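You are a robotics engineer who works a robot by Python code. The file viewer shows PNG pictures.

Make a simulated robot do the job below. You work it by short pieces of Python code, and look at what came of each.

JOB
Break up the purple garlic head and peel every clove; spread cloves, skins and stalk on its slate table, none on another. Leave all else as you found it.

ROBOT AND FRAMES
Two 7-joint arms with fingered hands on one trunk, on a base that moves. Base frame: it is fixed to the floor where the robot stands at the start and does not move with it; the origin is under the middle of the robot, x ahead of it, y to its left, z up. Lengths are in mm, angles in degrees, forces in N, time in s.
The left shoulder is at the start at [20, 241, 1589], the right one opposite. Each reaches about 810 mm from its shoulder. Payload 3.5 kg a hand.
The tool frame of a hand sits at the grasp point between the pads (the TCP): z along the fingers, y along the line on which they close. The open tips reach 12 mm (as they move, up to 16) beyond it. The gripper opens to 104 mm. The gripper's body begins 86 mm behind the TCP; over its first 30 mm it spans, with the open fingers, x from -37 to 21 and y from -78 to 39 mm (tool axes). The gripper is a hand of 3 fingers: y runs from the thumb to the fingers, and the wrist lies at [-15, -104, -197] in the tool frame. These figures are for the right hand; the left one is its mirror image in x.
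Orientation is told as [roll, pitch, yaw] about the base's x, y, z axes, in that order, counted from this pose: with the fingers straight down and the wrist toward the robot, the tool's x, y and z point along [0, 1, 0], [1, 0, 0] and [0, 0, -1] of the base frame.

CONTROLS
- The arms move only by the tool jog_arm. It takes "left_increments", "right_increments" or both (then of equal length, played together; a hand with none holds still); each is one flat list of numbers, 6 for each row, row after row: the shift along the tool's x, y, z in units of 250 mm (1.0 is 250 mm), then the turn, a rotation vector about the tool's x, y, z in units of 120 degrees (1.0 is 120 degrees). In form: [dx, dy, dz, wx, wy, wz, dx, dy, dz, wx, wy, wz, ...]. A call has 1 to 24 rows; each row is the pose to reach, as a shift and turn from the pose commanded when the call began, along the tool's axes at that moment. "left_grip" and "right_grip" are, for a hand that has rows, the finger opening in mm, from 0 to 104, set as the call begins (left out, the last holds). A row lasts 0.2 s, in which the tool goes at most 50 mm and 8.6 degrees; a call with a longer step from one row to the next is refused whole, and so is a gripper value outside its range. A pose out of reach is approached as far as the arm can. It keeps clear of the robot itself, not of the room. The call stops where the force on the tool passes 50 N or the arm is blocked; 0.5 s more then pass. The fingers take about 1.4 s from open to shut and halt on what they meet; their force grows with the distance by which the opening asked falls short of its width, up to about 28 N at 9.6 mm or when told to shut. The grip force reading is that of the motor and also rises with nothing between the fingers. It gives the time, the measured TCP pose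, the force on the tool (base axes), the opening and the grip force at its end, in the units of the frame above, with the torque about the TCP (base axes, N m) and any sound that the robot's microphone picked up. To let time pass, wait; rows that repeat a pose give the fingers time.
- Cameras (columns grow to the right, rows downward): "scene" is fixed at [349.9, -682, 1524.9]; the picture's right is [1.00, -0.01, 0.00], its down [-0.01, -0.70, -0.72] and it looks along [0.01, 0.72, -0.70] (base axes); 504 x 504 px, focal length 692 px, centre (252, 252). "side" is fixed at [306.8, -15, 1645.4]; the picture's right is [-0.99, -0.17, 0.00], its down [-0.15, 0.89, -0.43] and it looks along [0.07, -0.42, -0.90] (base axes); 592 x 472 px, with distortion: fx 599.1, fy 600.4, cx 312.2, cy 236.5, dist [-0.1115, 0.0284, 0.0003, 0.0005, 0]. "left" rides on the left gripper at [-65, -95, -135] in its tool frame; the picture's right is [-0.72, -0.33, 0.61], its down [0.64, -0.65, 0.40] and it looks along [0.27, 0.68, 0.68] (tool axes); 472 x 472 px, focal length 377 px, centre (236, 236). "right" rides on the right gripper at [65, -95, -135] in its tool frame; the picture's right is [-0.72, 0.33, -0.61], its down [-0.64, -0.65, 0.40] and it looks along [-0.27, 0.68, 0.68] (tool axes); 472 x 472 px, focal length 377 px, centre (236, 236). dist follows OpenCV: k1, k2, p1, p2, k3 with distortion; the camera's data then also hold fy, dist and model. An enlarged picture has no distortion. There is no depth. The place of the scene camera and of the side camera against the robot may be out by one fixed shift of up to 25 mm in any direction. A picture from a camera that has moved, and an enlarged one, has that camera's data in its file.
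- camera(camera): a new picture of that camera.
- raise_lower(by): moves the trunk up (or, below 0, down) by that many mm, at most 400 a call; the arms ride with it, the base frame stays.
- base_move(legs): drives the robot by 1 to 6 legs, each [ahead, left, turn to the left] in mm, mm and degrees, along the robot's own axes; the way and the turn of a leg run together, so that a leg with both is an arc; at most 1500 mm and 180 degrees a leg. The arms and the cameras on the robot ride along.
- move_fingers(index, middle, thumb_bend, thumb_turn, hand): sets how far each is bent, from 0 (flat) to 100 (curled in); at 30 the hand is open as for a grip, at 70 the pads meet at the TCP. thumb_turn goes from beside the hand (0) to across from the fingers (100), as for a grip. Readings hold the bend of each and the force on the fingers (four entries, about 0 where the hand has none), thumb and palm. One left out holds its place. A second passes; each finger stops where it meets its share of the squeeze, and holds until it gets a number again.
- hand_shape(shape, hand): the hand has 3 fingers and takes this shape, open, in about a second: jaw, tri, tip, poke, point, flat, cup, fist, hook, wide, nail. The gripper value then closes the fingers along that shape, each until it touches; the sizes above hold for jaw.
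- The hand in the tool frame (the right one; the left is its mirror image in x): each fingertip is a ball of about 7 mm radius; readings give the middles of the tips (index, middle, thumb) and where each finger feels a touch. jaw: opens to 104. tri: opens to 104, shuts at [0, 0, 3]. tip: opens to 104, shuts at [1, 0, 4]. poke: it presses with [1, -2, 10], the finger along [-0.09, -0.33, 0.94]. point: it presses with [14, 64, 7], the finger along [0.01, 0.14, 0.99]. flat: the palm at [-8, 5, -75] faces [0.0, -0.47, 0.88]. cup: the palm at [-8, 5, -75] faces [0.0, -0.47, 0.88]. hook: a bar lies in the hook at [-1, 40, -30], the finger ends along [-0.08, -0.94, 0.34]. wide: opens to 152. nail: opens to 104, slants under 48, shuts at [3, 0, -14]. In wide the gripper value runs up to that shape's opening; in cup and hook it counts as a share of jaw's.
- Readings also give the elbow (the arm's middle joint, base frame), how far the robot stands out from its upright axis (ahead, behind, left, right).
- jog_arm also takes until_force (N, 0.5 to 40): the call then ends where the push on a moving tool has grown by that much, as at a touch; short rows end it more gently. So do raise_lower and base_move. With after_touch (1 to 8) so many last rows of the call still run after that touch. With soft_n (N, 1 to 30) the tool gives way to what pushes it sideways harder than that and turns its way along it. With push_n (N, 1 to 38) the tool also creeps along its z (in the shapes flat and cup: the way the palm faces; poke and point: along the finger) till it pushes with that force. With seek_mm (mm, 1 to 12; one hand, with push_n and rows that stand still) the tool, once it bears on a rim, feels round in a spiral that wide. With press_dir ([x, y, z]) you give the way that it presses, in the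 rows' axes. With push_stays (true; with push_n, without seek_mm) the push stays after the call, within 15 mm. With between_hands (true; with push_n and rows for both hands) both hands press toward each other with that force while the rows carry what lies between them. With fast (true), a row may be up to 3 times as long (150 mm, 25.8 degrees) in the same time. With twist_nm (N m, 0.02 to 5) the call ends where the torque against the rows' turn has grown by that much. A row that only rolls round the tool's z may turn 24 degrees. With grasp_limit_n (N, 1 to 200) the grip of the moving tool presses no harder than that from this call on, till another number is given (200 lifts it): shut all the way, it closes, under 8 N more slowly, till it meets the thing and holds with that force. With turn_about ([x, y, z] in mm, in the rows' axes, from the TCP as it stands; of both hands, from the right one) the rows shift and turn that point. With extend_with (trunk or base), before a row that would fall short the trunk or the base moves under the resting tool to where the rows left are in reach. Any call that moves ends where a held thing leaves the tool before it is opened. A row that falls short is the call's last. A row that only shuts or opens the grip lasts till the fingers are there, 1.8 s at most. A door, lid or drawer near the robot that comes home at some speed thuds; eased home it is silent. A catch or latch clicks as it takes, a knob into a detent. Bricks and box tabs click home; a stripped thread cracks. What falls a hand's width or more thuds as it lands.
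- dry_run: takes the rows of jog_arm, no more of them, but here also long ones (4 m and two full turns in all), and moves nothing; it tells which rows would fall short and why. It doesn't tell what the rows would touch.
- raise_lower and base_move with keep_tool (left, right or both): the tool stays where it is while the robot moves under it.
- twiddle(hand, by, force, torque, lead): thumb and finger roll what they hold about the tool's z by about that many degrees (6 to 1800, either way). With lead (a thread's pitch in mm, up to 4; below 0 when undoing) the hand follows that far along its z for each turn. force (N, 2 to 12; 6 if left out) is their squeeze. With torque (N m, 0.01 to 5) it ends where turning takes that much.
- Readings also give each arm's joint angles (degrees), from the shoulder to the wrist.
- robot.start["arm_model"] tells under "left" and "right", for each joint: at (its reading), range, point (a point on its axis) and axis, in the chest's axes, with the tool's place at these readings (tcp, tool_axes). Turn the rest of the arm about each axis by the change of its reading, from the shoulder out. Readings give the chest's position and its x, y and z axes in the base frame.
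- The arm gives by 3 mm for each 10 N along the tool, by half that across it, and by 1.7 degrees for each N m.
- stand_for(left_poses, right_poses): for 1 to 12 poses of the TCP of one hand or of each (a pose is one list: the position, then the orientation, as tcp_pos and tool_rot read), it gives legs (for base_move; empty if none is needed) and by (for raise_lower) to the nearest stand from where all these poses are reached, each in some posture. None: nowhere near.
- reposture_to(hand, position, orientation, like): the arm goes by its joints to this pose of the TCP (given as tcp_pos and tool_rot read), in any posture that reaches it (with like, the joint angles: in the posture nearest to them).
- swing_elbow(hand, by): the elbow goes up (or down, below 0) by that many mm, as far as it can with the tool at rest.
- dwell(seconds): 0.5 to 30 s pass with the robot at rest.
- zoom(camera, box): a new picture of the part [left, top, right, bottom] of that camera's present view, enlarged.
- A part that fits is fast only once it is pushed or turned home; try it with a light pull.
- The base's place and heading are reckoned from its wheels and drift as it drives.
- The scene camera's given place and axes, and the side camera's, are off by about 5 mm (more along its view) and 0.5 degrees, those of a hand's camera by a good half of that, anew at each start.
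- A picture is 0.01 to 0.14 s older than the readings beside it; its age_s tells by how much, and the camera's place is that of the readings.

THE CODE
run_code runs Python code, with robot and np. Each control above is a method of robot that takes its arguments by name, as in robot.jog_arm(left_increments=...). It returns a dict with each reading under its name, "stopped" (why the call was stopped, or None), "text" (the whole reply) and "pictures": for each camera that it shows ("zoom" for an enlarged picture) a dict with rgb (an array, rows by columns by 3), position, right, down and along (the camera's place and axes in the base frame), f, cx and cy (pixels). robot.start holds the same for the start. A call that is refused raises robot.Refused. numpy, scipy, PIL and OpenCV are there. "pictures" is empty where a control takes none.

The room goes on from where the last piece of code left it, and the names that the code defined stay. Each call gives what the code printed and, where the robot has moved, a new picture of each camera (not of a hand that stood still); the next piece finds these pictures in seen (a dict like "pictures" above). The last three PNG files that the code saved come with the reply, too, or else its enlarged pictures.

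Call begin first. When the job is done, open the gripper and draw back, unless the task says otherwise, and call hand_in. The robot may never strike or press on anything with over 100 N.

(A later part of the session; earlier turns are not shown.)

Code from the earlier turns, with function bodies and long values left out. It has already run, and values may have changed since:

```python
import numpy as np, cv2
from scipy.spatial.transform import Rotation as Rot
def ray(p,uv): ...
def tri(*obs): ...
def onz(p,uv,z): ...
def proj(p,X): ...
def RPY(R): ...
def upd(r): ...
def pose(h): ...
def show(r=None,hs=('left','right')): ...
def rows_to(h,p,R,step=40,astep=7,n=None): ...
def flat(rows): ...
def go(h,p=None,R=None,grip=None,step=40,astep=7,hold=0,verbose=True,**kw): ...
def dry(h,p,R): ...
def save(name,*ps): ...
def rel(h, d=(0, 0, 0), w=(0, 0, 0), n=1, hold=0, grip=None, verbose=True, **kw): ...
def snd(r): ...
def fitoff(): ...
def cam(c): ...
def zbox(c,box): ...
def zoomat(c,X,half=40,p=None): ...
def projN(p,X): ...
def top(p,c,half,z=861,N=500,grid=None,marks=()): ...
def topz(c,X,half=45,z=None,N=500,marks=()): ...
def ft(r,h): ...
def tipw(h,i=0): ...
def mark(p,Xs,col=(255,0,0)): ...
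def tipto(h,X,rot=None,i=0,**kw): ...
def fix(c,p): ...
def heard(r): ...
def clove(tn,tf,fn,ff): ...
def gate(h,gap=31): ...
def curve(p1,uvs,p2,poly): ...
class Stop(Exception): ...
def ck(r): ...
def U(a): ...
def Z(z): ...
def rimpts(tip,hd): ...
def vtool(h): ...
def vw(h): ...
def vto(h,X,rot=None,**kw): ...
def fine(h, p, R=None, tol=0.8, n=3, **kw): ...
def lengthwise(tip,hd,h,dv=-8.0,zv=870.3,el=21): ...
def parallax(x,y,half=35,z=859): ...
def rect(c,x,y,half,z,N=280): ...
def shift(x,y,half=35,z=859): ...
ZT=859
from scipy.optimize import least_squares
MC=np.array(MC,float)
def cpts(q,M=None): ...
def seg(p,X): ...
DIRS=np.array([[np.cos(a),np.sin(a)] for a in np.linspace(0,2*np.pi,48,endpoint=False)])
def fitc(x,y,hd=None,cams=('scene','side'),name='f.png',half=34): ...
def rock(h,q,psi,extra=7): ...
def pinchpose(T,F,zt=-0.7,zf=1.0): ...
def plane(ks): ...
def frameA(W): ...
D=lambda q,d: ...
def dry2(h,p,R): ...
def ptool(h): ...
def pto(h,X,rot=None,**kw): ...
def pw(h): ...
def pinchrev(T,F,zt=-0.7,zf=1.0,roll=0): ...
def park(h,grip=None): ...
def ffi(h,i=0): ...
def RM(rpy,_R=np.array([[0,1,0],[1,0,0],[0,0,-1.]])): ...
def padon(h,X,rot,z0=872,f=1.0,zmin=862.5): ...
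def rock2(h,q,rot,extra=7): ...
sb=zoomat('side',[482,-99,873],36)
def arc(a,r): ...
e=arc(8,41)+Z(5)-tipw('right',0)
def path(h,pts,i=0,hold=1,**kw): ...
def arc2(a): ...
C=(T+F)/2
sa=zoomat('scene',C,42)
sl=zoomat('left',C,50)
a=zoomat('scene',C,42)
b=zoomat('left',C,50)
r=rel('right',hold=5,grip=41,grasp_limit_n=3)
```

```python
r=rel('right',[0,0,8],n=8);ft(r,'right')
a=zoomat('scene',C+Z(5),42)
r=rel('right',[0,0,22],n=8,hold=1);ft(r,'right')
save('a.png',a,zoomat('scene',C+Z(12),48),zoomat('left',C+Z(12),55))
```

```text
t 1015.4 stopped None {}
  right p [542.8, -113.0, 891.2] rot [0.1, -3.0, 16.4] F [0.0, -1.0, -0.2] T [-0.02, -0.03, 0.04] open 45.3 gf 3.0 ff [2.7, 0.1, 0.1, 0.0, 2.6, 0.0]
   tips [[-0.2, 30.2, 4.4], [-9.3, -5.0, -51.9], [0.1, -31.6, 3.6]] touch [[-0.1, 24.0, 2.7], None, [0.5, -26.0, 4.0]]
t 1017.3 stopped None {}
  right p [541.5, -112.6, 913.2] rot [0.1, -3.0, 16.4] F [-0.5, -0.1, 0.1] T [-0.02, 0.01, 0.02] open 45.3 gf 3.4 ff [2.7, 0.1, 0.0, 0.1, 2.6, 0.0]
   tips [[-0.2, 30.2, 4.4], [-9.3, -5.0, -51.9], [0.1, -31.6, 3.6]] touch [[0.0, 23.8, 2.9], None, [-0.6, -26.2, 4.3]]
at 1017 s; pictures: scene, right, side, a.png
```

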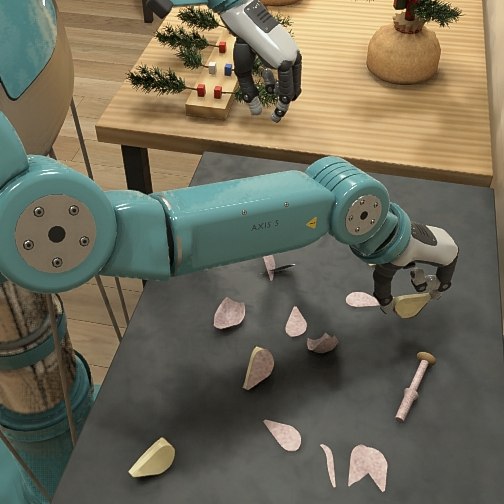

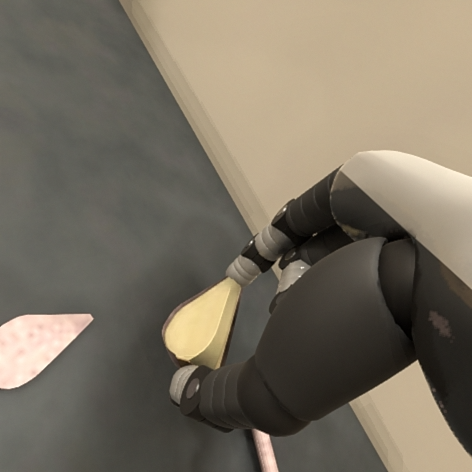

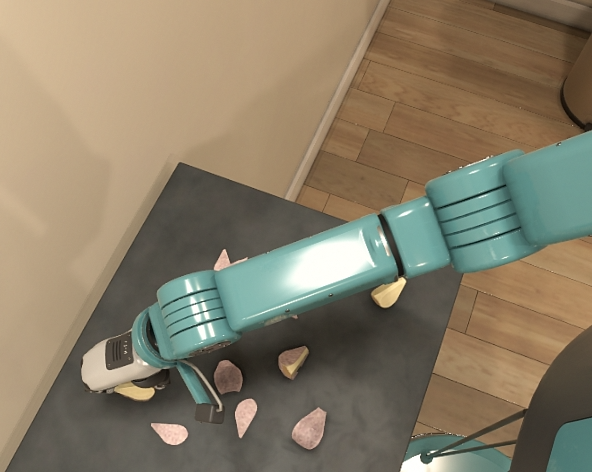

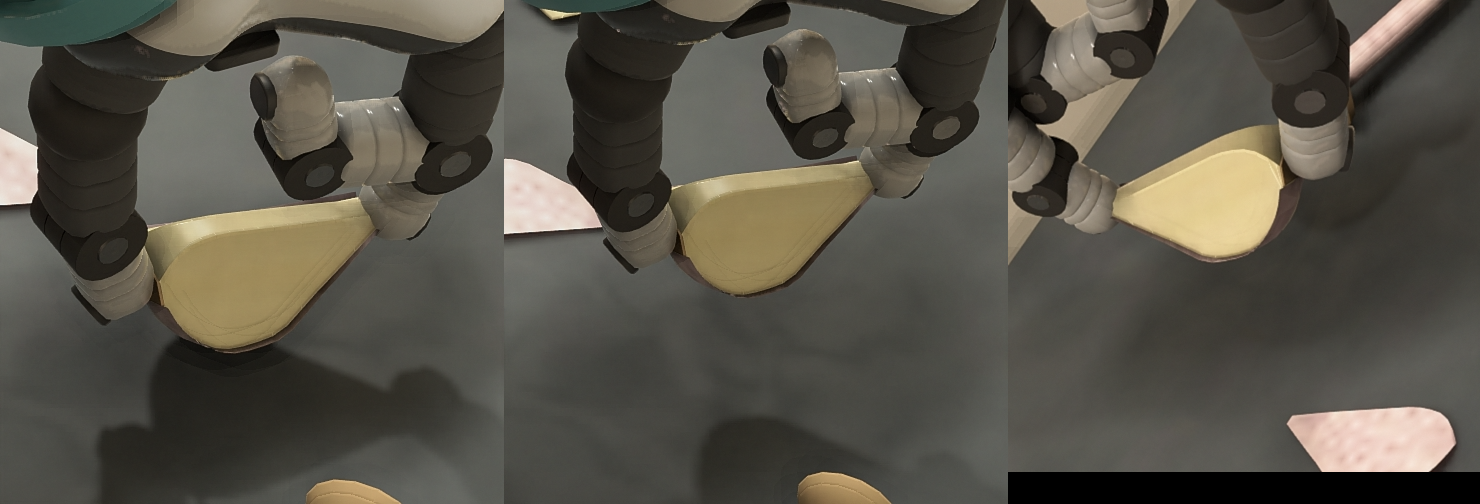

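```python
r=rel('right',hold=4,grip=36,grasp_limit_n=5);ft(r,'right')
p_,R_=pose('right')
ck(go('right',[p_[0],p_[1],885],step=4,hold=1,until_force=2))
r=go('right',[p_[0],p_[1],877],step=0.7,until_force=2.5);ft(r,'right')
r=upd(robot.dwell(seconds=0.5));print(r['right_wrist_force'],heard(r))
save('a.png',zoomat('scene',C,42),zoomat('left',C,50),zoomat('right',C,100))
```

```text
t 1018.5 stopped None {}
  right p [541.5, -112.4, 913.1] rot [0.1, -3.0, 16.4] F [-0.8, -0.4, 0.4] T [0.02, -0.04, -0.01] open 45.2 gf 5.2 ff [5.0, 0.1, 0.0, 0.1, 5.0, 0.0]
   tips [[0.5, 29.2, 4.0], [-8.2, -3.3, -56.2], [-1.0, -31.4, 2.2]] touch [[-0.4, 23.4, 2.9], None, [-2.2, -26.5, 4.0]]
t 1020.6 stopped None {}
  right p [541.7, -112.1, 886.8] rot [0.1, -3.0, 16.4] F [-0.2, -0.1, -0.7] T [0.03, 0.03, 0.0] open 45.3 gf 4.8 ff [4.8, 0.1, 0.1, 0.0, 4.8, 0.0]
t 1023.0 stopped stopped in row 9 (right hand): the force on the tool changed by as much as was asked; the commanded pose now lies on the row's line, as far along as the tool got {}
  right p [541.8, -112.2, 882.2] rot [0.1, -3.0, 16.4] F [-0.5, -0.9, 1.2] T [0.0, 0.06, 0.0] open 44.9 gf 4.2 ff [4.4, 0.1, 0.0, 0.1, 4.9, 0.1]
   tips [[0.5, 29.2, 4.0], [-8.2, -3.3, -56.2], [-0.3, -32.3, 2.5]] touch [[0.1, 24.0, 3.8], None, [-1.1, -26.4, 3.8]]
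[-0.9, -0.1, 2.0] None
at 1023 s; pictures: scene, right, side, a.png
```

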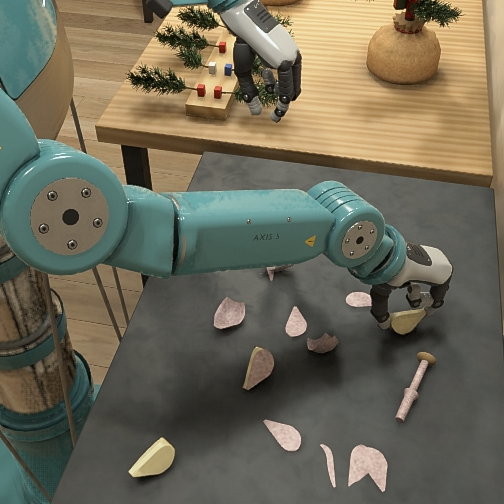

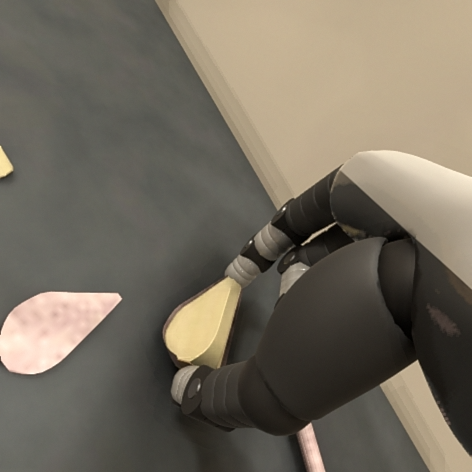

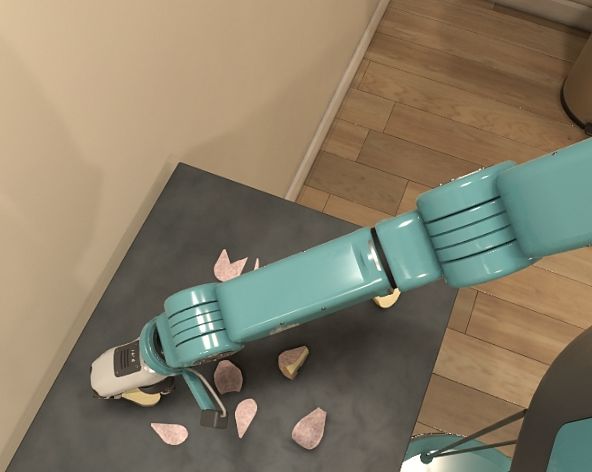

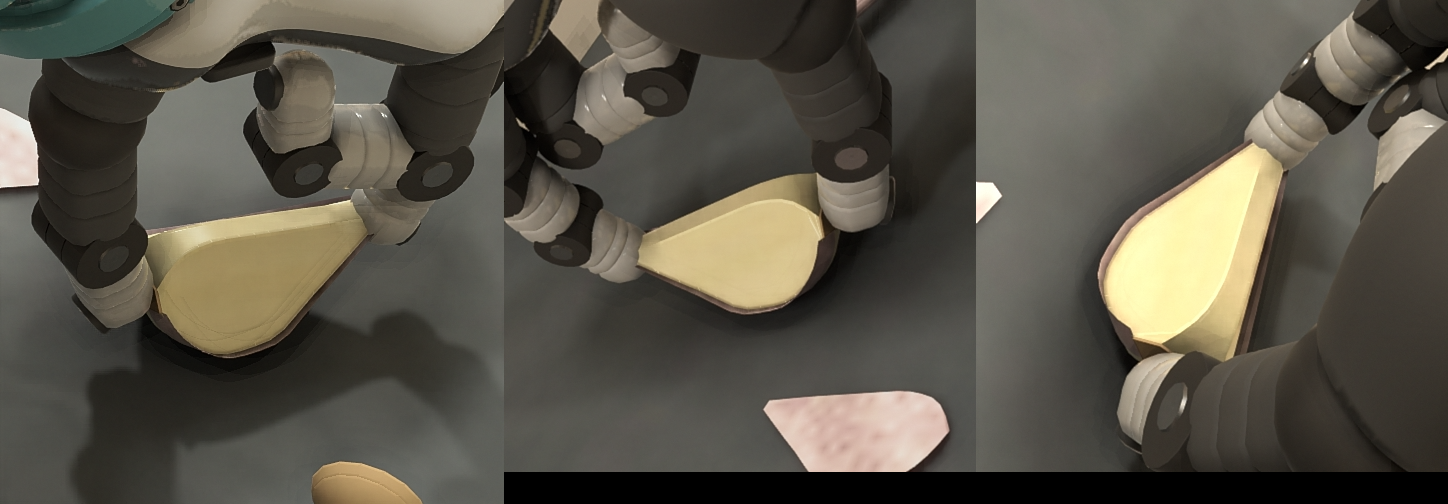

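```python
for k in range(4):
    r=rel('right',-U(16.4)*3.5+Z(-0.4),n=2,hold=2,verbose=False)
    print(r['right_tcp_pos'],r['right_wrist_force'],r['right_finger forces'],r['right_opening'],heard(r),r['stopped'])
    if heard(r) or r['stopped'] or r['right_wrist_force'][2]>4.2:break
C=pose('right')[0]-Z(4)
save('a.png',zoomat('scene',C,42),zoomat('left',C,50),zoomat('right',C,100))
```

```text
[538.4, -112.6, 881.1] [2.0, 0.1, 2.1] [5.5, 0.0, 0.0, 0.1, 4.6, 0.0] 45.7 None None
   >> heard: pop
[535.9, -114.5, 882.0] [1.2, 0.2, 2.9] [5.8, 0.0, 0.1, 0.1, 4.3, 0.1] 45.6 pop None
at 1025 s; pictures: scene, right, side, a.png
```

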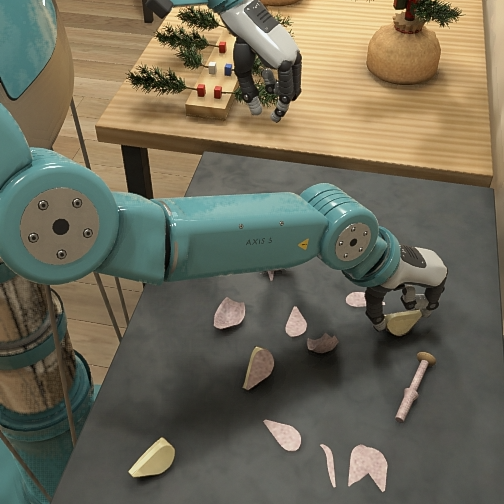

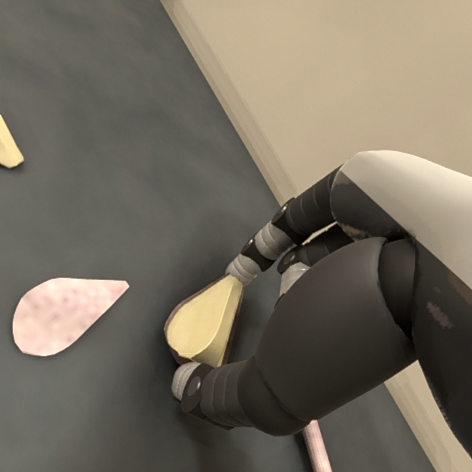

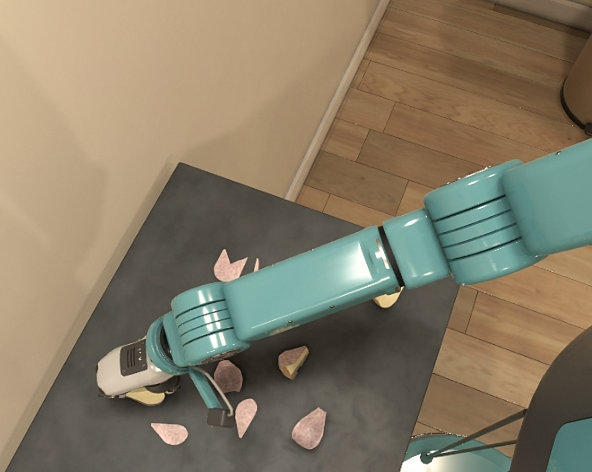

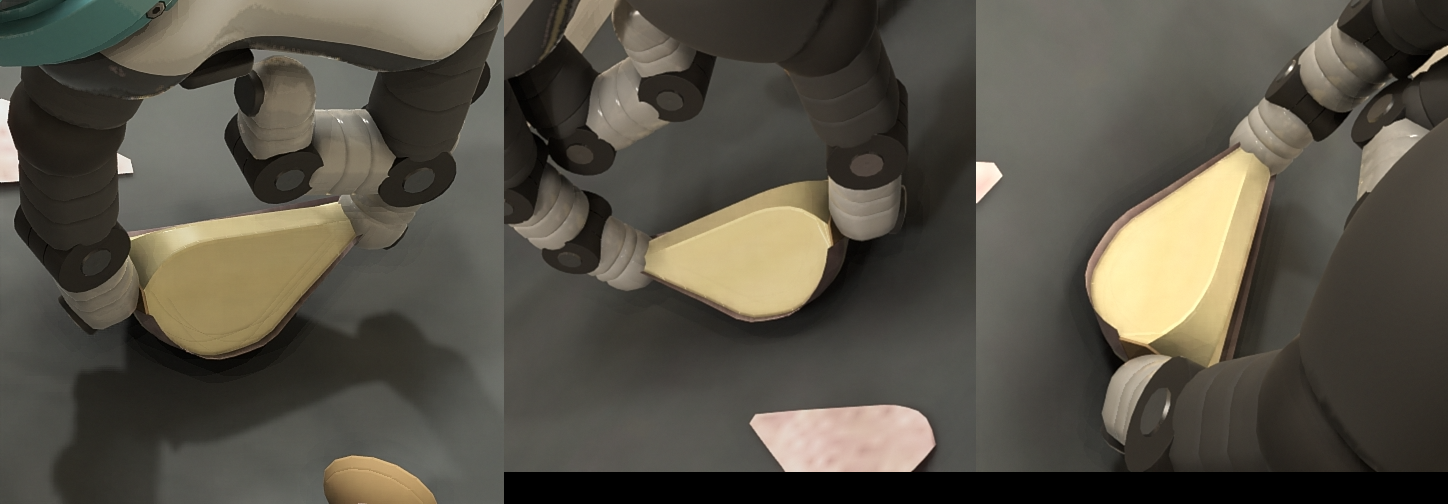

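```python
r=rel('right',-U(16.4)*2+Z(5),n=4);ft(r,'right')
r=rel('right',[0,0,26],n=8,hold=1);ft(r,'right')
save('a.png',zoomat('scene',C+Z(12),48),zoomat('left',C+Z(12),55))
```

```text
t 1026.4 stopped None {}
  right p [533.2, -113.9, 886.5] rot [0.1, -3.1, 16.5] F [0.2, 0.0, 0.3] T [0.03, 0.03, 0.0] open 45.6 gf 4.9 ff [4.6, 0.0, 0.1, 0.0, 4.6, 0.0]
   tips [[-0.1, 29.2, 3.6], [-8.2, -3.3, -56.2], [-0.5, -31.0, 2.5]] touch [[-0.1, 25.0, 2.9], None, [0.4, -25.1, 4.5]]
t 1028.5 stopped None {}
  right p [533.7, -115.1, 912.8] rot [0.0, -3.1, 16.5] F [-0.5, 0.3, -0.6] T [0.0, 0.04, -0.01] open 45.6 gf 5.3 ff [4.6, 0.0, 0.2, 0.1, 4.6, 0.0]
   tips [[-0.1, 29.2, 3.6], [-8.2, -3.3, -56.2], [-0.5, -31.0, 2.5]] touch [[0.6, 25.5, 3.7], None, [0.7, -25.0, 4.7]]
at 1028 s; pictures: scene, right, side, a.png
```

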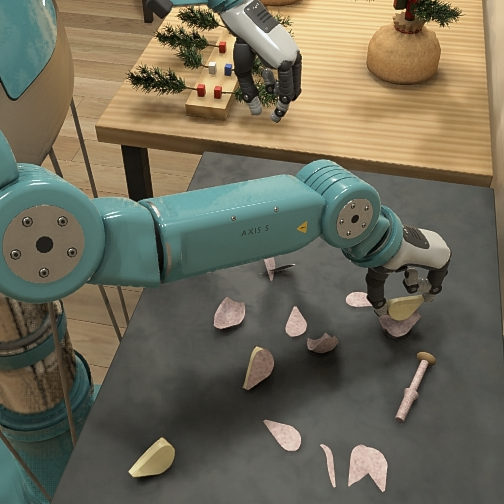

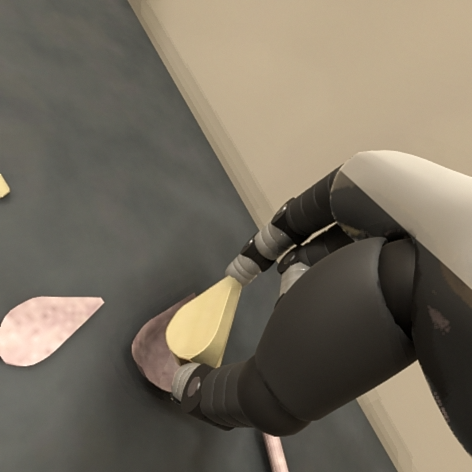

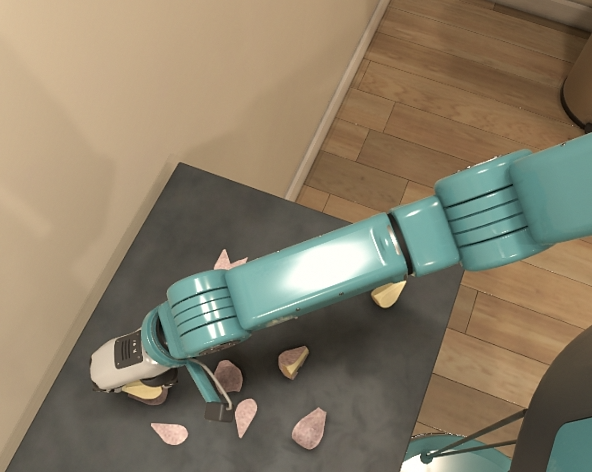

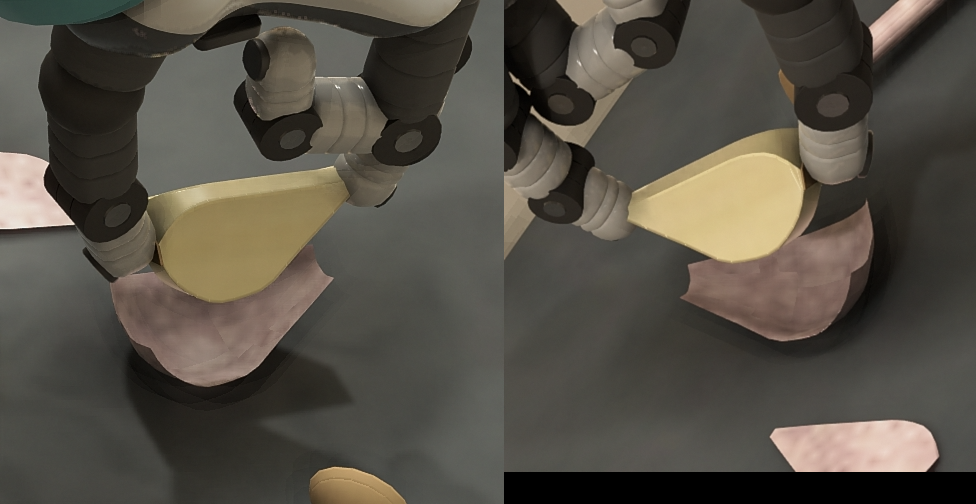

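```python
p_,R_=pose('right')
dry2('right',[580,-40,880],R_)
ck(go('right',[580,-42,915],step=12,hold=1))
ck(go('right',[580,-42,886],step=5,hold=1,until_force=2))
r=go('right',[580,-42,878],step=0.7,until_force=1.5);ft(r,'right')
r=rel('right',hold=4,grip=64);print(heard(r))
ck(rel('right',[0,0,50],n=8,verbose=False))
park('right')
save('a.png',topz('scene',[520,-80,861],120),topz('side',[520,-110,861],120))
C4=np.array([356,-184,873.])
sa=zoomat('scene',C4,34);sb=zoomat('side',C4,34);sl=zoomat('left',C4,45);save('b.png',sa,sb,sl)
```

```text
right [580 -40 880]  right hand would fall short: row 6 (row 6: the arm is stretched; short by 16.0 mm and 0.0 degrees; the last pose is in reach with the trunk moved by -100.0 mm; with exten
t 1030.4 stopped None {}
  right p [579.0, -41.6, 914.9] rot [-0.1, -3.1, 16.5] F [0.8, 1.5, 0.8] T [0.0, 0.02, -0.03] open 45.6 gf 5.1 ff [4.6, 0.1, 0.0, 0.0, 4.7, 0.0]
t 1031.6 stopped None {}
  right p [579.1, -41.2, 896.8] rot [0.0, -3.2, 16.4] F [-0.5, -0.4, -0.1] T [0.0, 0.02, 0.01] open 45.6 gf 5.6 ff [4.6, 0.1, 0.0, 0.0, 4.5, 0.0]
['right hand out of reach, approached as far as the arm can: row 5 (row 5: the arm is stretched; short by 7.0 mm and 0.0 degrees)']
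Traceback (most recent call last):
  File "code247", line 4, in <module>
    ck(go('right',[580,-42,886],step=5,hold=1,until_force=2))
    ~~^^^^^^^^^^^^^^^^^^^^^^^^^^^^^^^^^^^^^^^^^^^^^^^^^^^^^^^
  File "code121", line 5, in ck
    print([l for l in r['text'].split('\n') if 'reach' in l]); raise Stop('reach')
                                                               ^^^^^^^^^^^^^^^^^^^
Stop: reach
at 1032 s; pictures: scene, right, side
```

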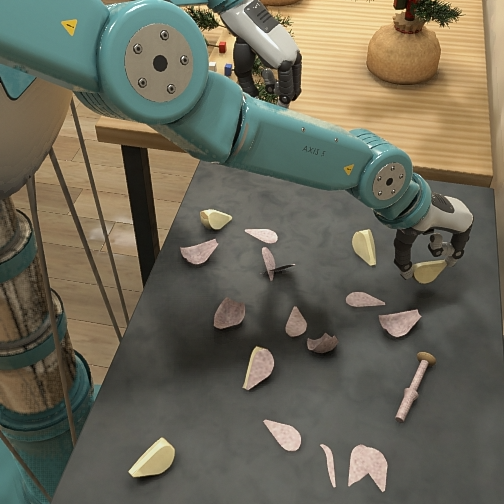

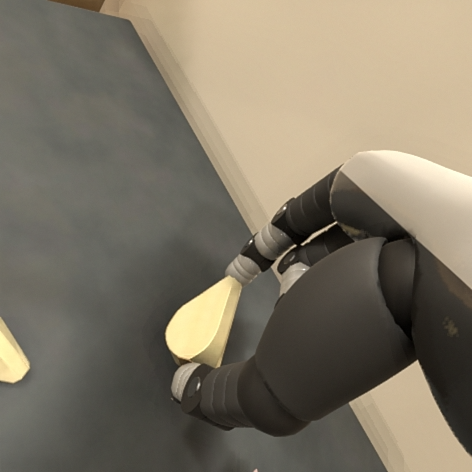

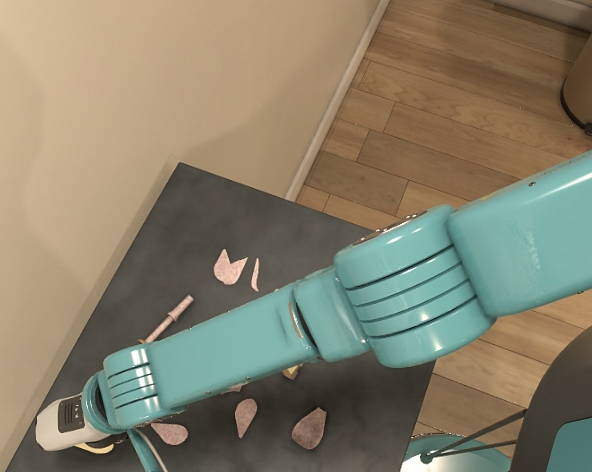

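```python
ck(go('right',[561,-47,893],[0,-6,16.5],step=8,hold=1))
ck(go('right',[561,-47,886],step=4,hold=1,until_force=2))
r=go('right',[561,-47,878],step=0.7,until_force=1.5);ft(r,'right');print([l for l in r['text'].split('\n') if 'reach' in l])
assert r['right_tcp_pos'][2]<883.5
r=rel('right',hold=4,grip=64);print(heard(r))
ck(rel('right',[0,0,50],n=8,verbose=False))
park('right')
save('a.png',topz('scene',[520,-80,861],120),topz('side',[520,-110,861],120))
C4=np.array([356,-184,873.])
sa=zoomat('scene',C4,34);sb=zoomat('side',C4,34);sl=zoomat('left',C4,45);save('b.png',sa,sb,sl)
```

```text
t 1032.9 stopped None {}
  right p [560.7, -47.5, 893.4] rot [0.0, -6.0, 16.6] F [0.3, 0.2, 0.0] T [0.0, 0.0, -0.03] open 45.3 gf 5.1 ff [4.4, 0.1, 0.0, 0.0, 4.3, 0.1]
t 1033.7 stopped None {}
  right p [559.8, -47.5, 885.9] rot [-0.1, -6.1, 16.6] F [-0.7, -0.2, -0.1] T [0.0, -0.06, -0.01] open 45.3 gf 4.7 ff [4.3, 0.0, 0.1, 0.1, 4.2, 0.0]
t 1035.8 stopped stopped in row 8 (right hand): the force on the tool changed by as much as was asked; the commanded pose now lies on the row's line, as far along as the tool got {}
  right p [561.0, -46.6, 881.8] rot [-0.1, -6.0, 16.6] F [-0.8, 0.1, 0.3] T [-0.05, 0.03, 0.0] open 45.7 gf 5.1 ff [4.3, 0.0, 0.0, 0.1, 4.5, 0.0]
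   tips [[-0.1, 29.2, 3.6], [-8.2, -3.3, -56.2], [-0.8, -31.1, 1.8]] touch [[0.1, 24.4, 2.8], None, [-0.3, -25.0, 3.8]]
[]
t 1037.8 stopped None {}
  right p [561.0, -46.5, 881.8] rot [-0.1, -6.0, 16.6] F [-0.1, -0.3, -0.3] T [0.0, 0.0, 0.01] open 63.4 gf 0.1 ff [0.0, 0.1, 0.1, 0.0, 0.0, 0.1]
None
at 1043 s; pictures: scene, right, side, a.png, b.png
```

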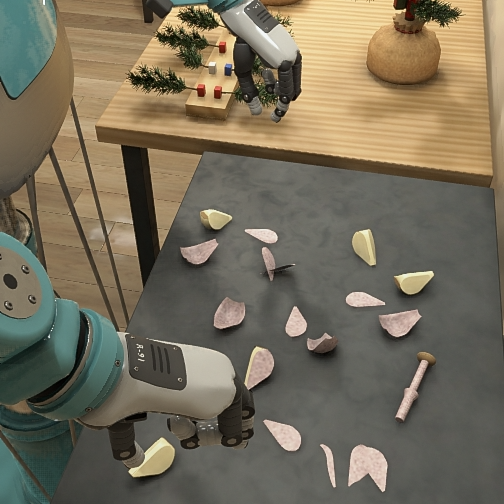

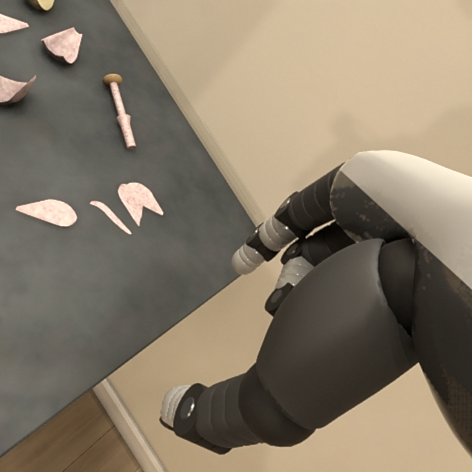

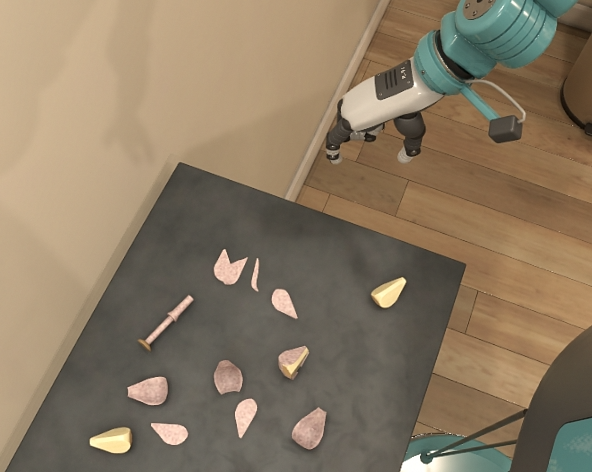

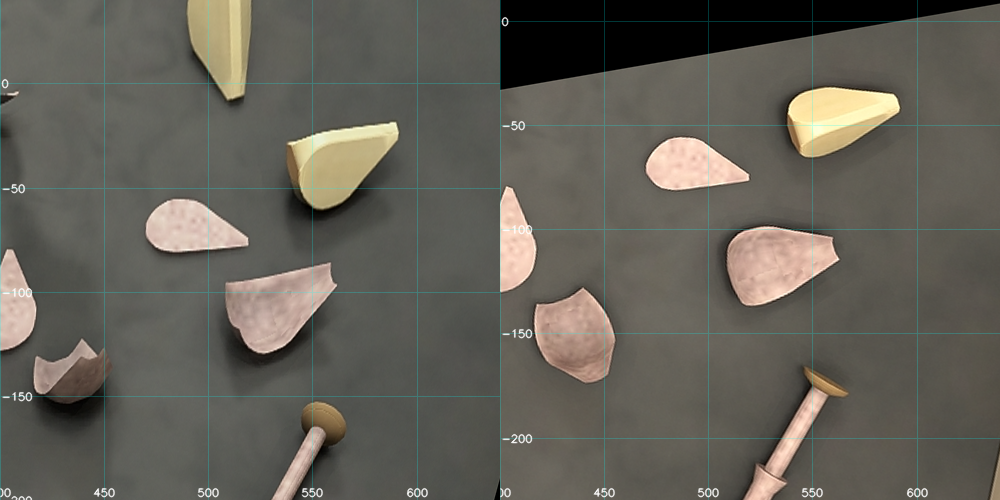

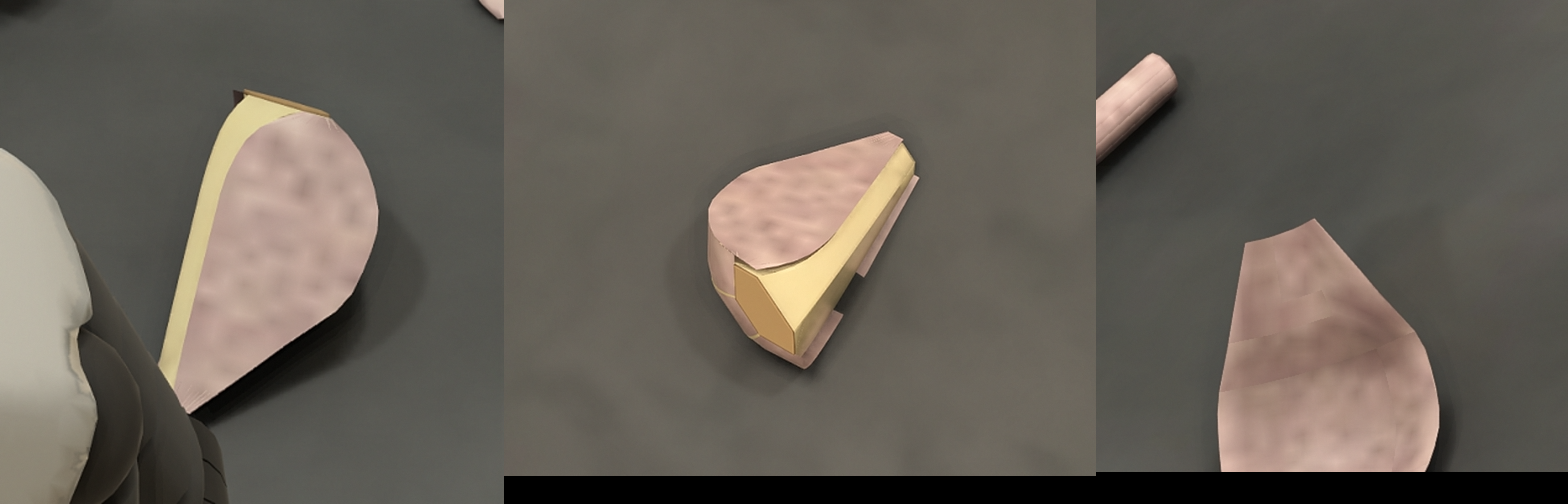

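```python
ck(go('right',[270,-390,1070],[0,0,10],verbose=False))
def cptsr(q,M=None):
    M=MC if M is None else np.array(M,float)
    x,y,hd,pt,ro=q[:5]
    Rm=Rot.from_euler('xyz',[ro,-pt,hd],degrees=True).as_matrix()
    L=lambda M:np.stack([29-M[:,0],M[:,1],M[:,2]],-1)@Rm.T
    W=L(M);W[:,2]+=-L(MC)[:,2].min()+0.5+q[5]
    return W+[x,y,ZT]
def fitr(x,y,hd,ro=0,pt=0,cams=('scene','side'),half=34):
    X=np.array([x,y,873.]);ps=[zoomat(c,X,half if c in('scene','side') else 80) for c in cams]
    sup=[(seg(p,X)@DIRS.T).max(0) for p in ps];sc=[p['f']/np.linalg.norm(p['position']-X) for p in ps]
    def res(q):
        W=cptsr(q);return np.concatenate([((np.stack(projN(p,W),-1)@DIRS.T).max(0)-s)/k for p,s,k in zip(ps,sup,sc)]+[[q[5]*.7]])
    best=min((least_squares(res,[x,y,hd,p_,r_,0],loss='soft_l1',f_scale=.6) for p_ in(0,30) for r_ in(-30,0,30)),key=lambda o:o.cost)
    q=best.x;T=cptsr(q,[(0,0,4)])[0];F=cptsr(q,[(43.5,0,26.5)])[0]
    print('pivot %.1f %.1f hd %.1f pitch %.1f roll %.1f dz %.1f rms %.2f'%(*q,np.sqrt(np.mean(best.fun**2))),'tip',T,'foot',F)
    ims=[]
    for p in ps:
        im=np.ascontiguousarray(p['rgb']).copy();cv2.polylines(im,[cv2.convexHull(np.stack(projN(p,cptsr(q)),-1).astype('i4'))],True,(0,255,0),1);ims.append(mark({**p,'rgb':im},[T,F,cptsr(q,[(31,0,25)])[0]]))
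    save('f.png',*ims);return q,T,F
q4,T,F=fitr(356,-184,245)
print(cptsr(q4,[(31,0,25),(31,10,17),(31,-10,17),(31,17,8),(31,-17,8)]))
```

```text
pivot 362.1 -184.7 hd 229.3 pitch -2.1 roll 27.0 dz -0.0 rms 0.33 tip [ 341.7 -205.6  864.3] foot [ 361.9 -166.5  885.9]
[[ 354.3 -176.4  884.1]
 [ 363.8 -184.5  881.5]
 [ 350.6 -172.6  872.5]
 [ 371.8 -191.1  876.7]
 [ 349.2 -170.9  861.3]]
at 1043 s; pictures: scene, right, side, f.png
```

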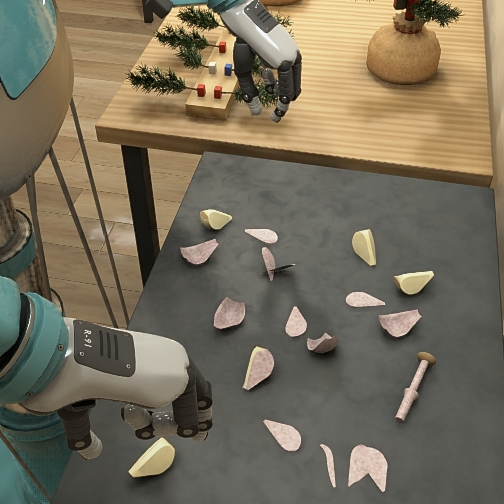

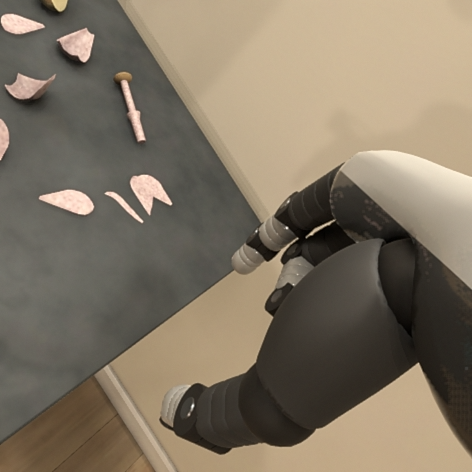

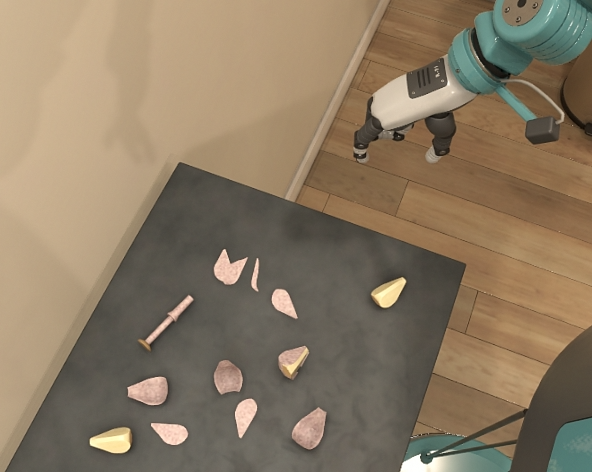

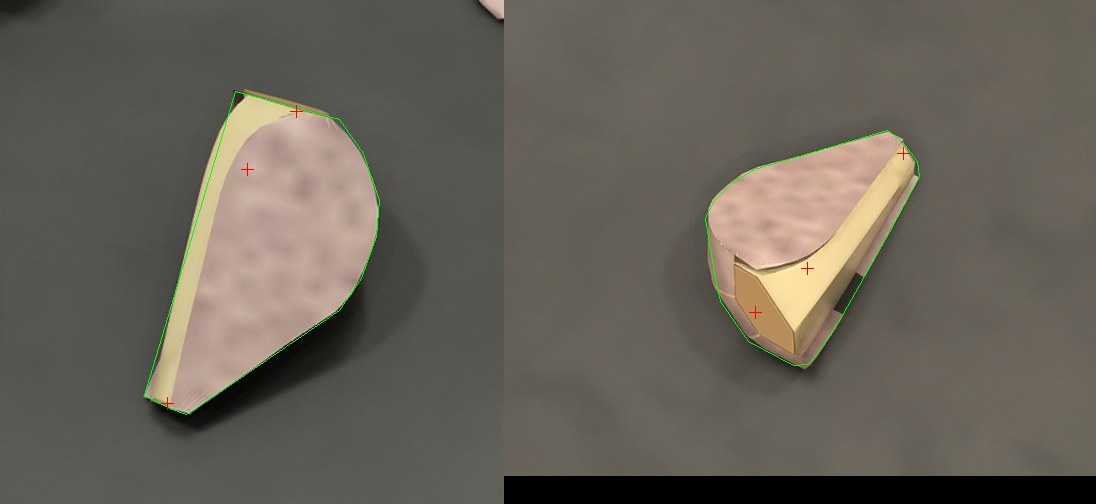

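```python
P=D(q4,31);rotL=[8,0,q4[2]+90-360]
dry2('left',P+Z(880),rotL)
ck(pto('left',P+Z(950),rotL,grip=48,verbose=False))
ck(pto('left',P+Z(900),step=10,hold=1,until_force=3,verbose=False))
r=ck(pto('left',P+Z(879),step=4,hold=1,until_force=2));e=P+Z(879)-pw('left');print(e)
if np.linalg.norm(e)>1: rel('left',e,hold=1,verbose=False)
print(tipw('left',0),tipw('left',2),pw('left'))
C=P+Z(876)
save('a.png',zoomat('left',C,90),zoomat('scene',C,40),zoomat('right',C,45))
```

```text
left [ 363. -183.  880.] [  8.    0.  -40.7] left hand would fall short: row 6 (row 6: the arm would meet the robot's body; short by 18.0 mm and 1.0 degrees; the last pose is in reach with the trunk moved by -50.0 m
["left hand out of reach, approached as far as the arm can: row 5 (row 5: the arm would meet the robot's body; short by 10.0 mm and 0.0 degrees)"]
Traceback (most recent call last):
  File "code250", line 4, in <module>
    ck(pto('left',P+Z(900),step=10,hold=1,until_force=3,verbose=False))
    ~~^^^^^^^^^^^^^^^^^^^^^^^^^^^^^^^^^^^^^^^^^^^^^^^^^^^^^^^^^^^^^^^^^
  File "code121", line 5, in ck
    print([l for l in r['text'].split('\n') if 'reach' in l]); raise Stop('reach')
                                                               ^^^^^^^^^^^^^^^^^^^
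Stop: reach
at 1048 s; pictures: scene, left, side
```

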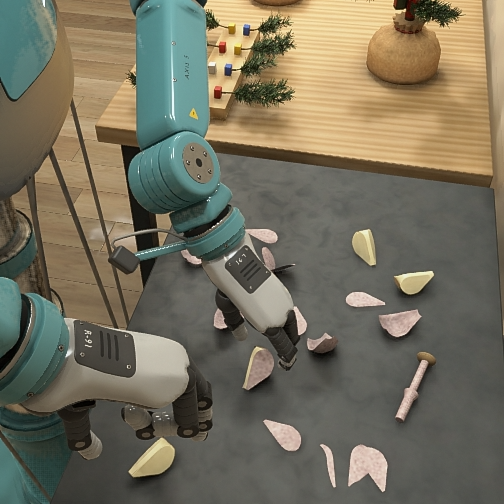

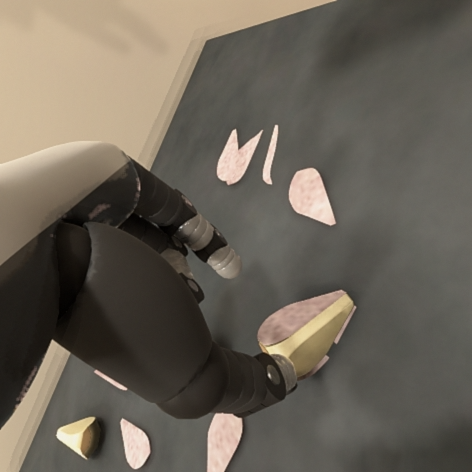

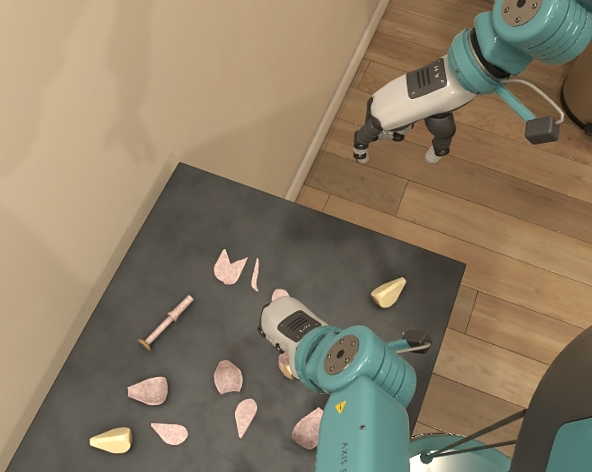

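```python
for ro in(-8,-16,-24):dry2('left',P+Z(880),[ro,0,-40.7])
rotL=[-18,0,q4[2]+90-360]
ck(pto('left',P+Z(925),rotL,verbose=False))
ck(pto('left',P+Z(900),step=10,hold=1,until_force=3,verbose=False))
r=ck(pto('left',P+Z(879),step=4,hold=1,until_force=2));e=P+Z(879)-pw('left');print(e)
if np.linalg.norm(e)>1: rel('left',e,hold=1,verbose=False)
print(tipw('left',0),tipw('left',2),pw('left'))
C=P+Z(876)
save('a.png',zoomat('left',C,90),zoomat('scene',C,40),zoomat('side',C,40))
```

```text
left [ 363. -183.  880.] [ -8.    0.  -40.7] every row is in reach
left [ 363. -183.  880.] [-16.    0.  -40.7] every row is in reach
left [ 363. -183.  880.] [-24.    0.  -40.7] every row is in reach
t 1052.2 stopped None {}
  left p [364.4, -183.9, 882.1] rot [-17.5, 0.2, -40.9] F [0.1, 0.3, -0.3] T [-0.01, 0.01, -0.02] open 46.6 gf 0.2 ff [0.0, 0.1, 0.0, 0.0, 0.0, 0.1]
[-0.1  0.5 -0.1]
[ 387.5 -204.7  878. ] [ 339.5 -162.7  880.2] [ 363.5 -183.7  879.1]
at 1052 s; pictures: scene, left, side, a.png
```

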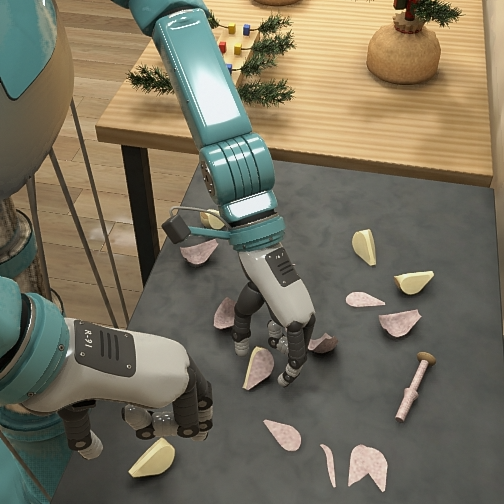

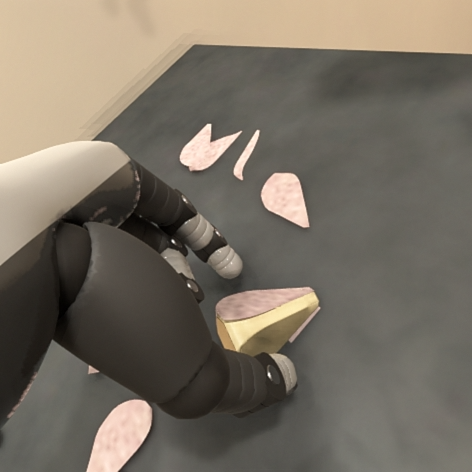

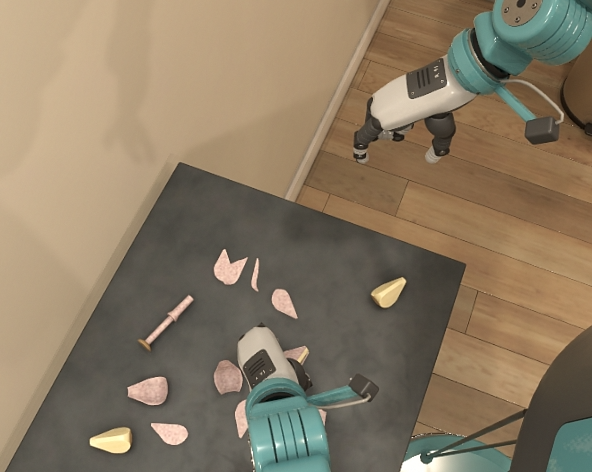

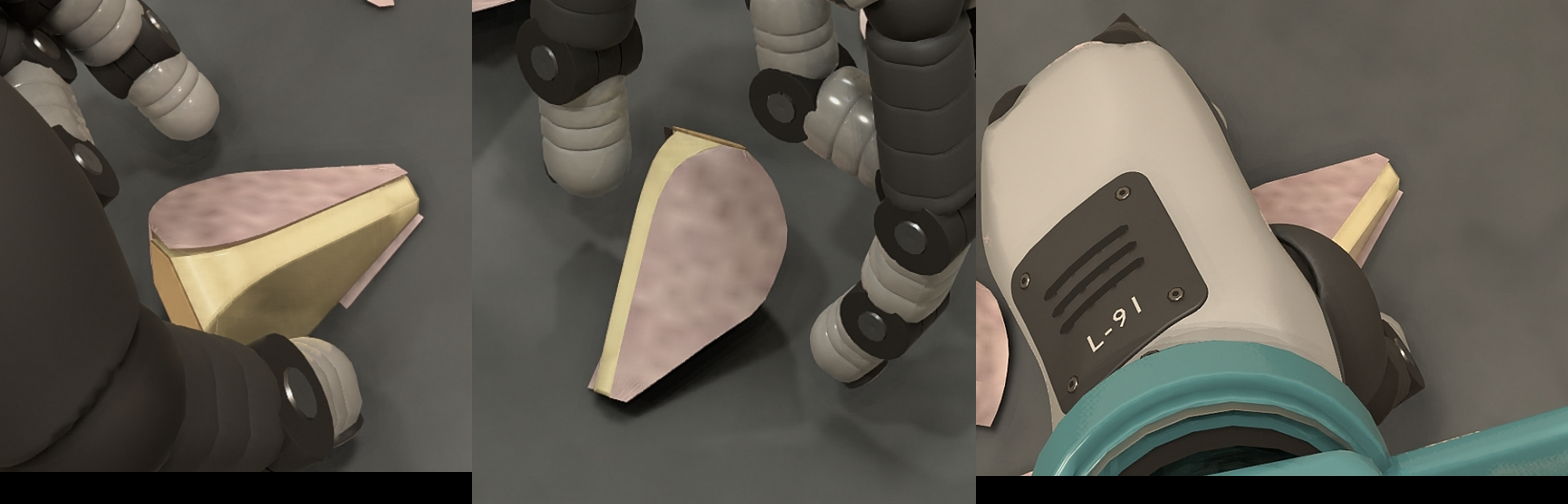

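```python
rel('left',[0,0,1],hold=1,verbose=False)
ims=[]
for g in(32,24):
    r=rel('left',hold=3,grip=g,grasp_limit_n=3);ft(r,'left');ims.append(zoomat('left',C,90))
save('a.png',*ims,zoomat('scene',C,40))
```

```text
t 1054.4 stopped None {}
  left p [364.7, -184.3, 882.5] rot [-17.5, 0.2, -40.8] F [0.1, 0.1, 0.4] T [0.0, -0.01, 0.0] open 34.2 gf 0.0 ff [0.0, 0.0, 0.0, 0.0, 0.0, 0.0]
   tips [[0.1, 23.1, 3.7], [8.8, -3.7, -46.4], [-0.2, -24.0, 3.0]] touch None
t 1055.9 stopped None {}
  left p [364.7, -184.3, 882.5] rot [-17.5, 0.2, -40.8] F [0.2, 0.1, -0.4] T [0.01, 0.0, -0.02] open 25.4 gf 0.0 ff [0.1, 0.0, 0.0, 0.0, 0.0, 0.0]
   tips [[0.6, 18.8, 4.7], [8.8, -4.1, -48.0], [-0.5, -20.0, 3.3]] touch None
at 1056 s; pictures: scene, left, side, a.png
```

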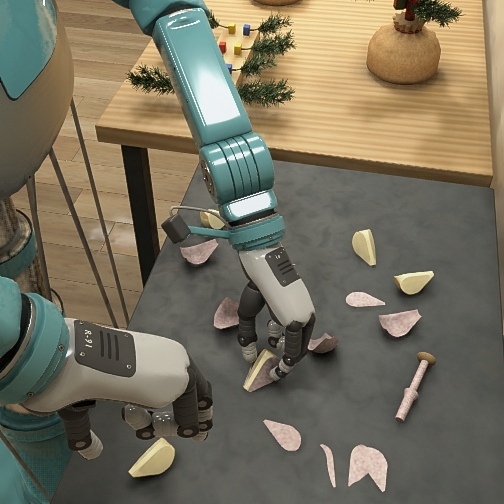

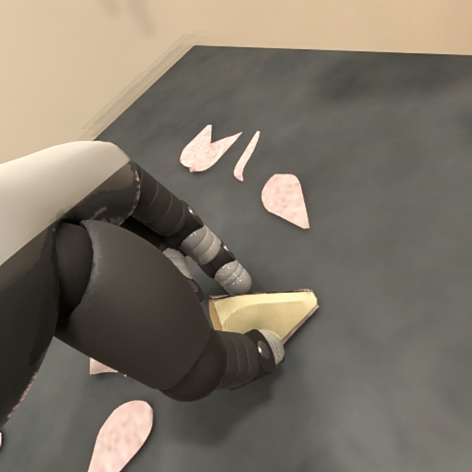

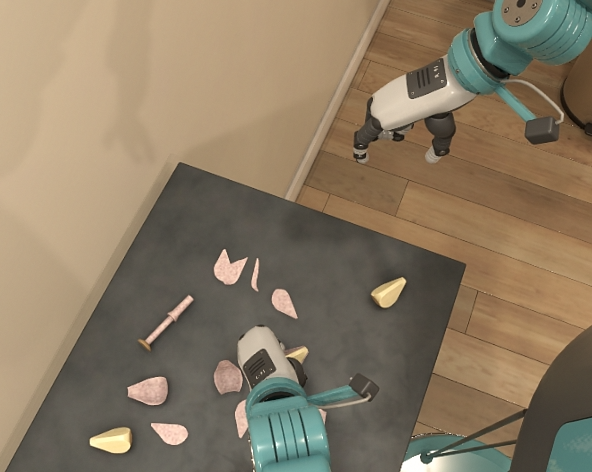

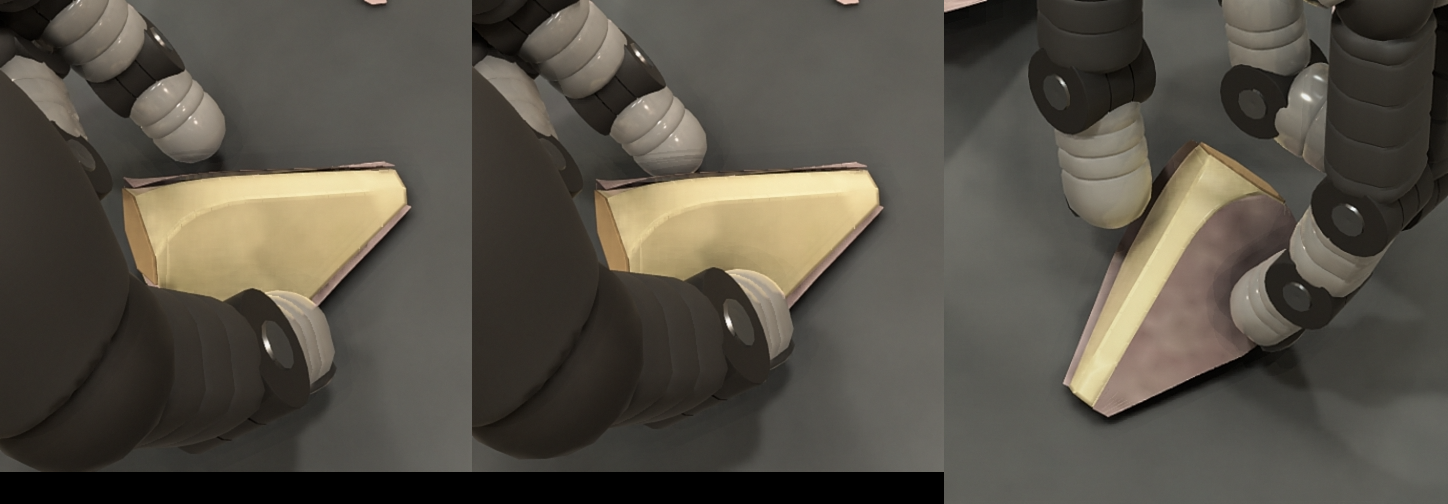

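```python
rel('left',U(-40.7)*1.5-U(229.3)*1.5,hold=1,verbose=False)
r=rel('left',hold=4,grip=12,grasp_limit_n=3);ft(r,'left')
save('a.png',zoomat('left',C,90),zoomat('scene',C,40))
```

```text
t 1057.9 stopped None {'heard': 'pop'}
  left p [366.8, -184.4, 883.3] rot [-17.5, 0.1, -40.8] F [1.0, -1.0, 1.6] T [0.0, 0.03, -0.02] open 19.6 gf 3.3 ff [1.9, 0.1, 0.0, 0.0, 1.6, 0.0]
   >> heard: pop
   tips [[0.1, 14.3, 3.3], [7.4, -3.3, -52.8], [0.8, -15.8, 1.9]] touch [[1.5, 9.5, 5.2], None, [3.0, -11.3, 4.2]]
at 1058 s; pictures: scene, left, side, a.png
```

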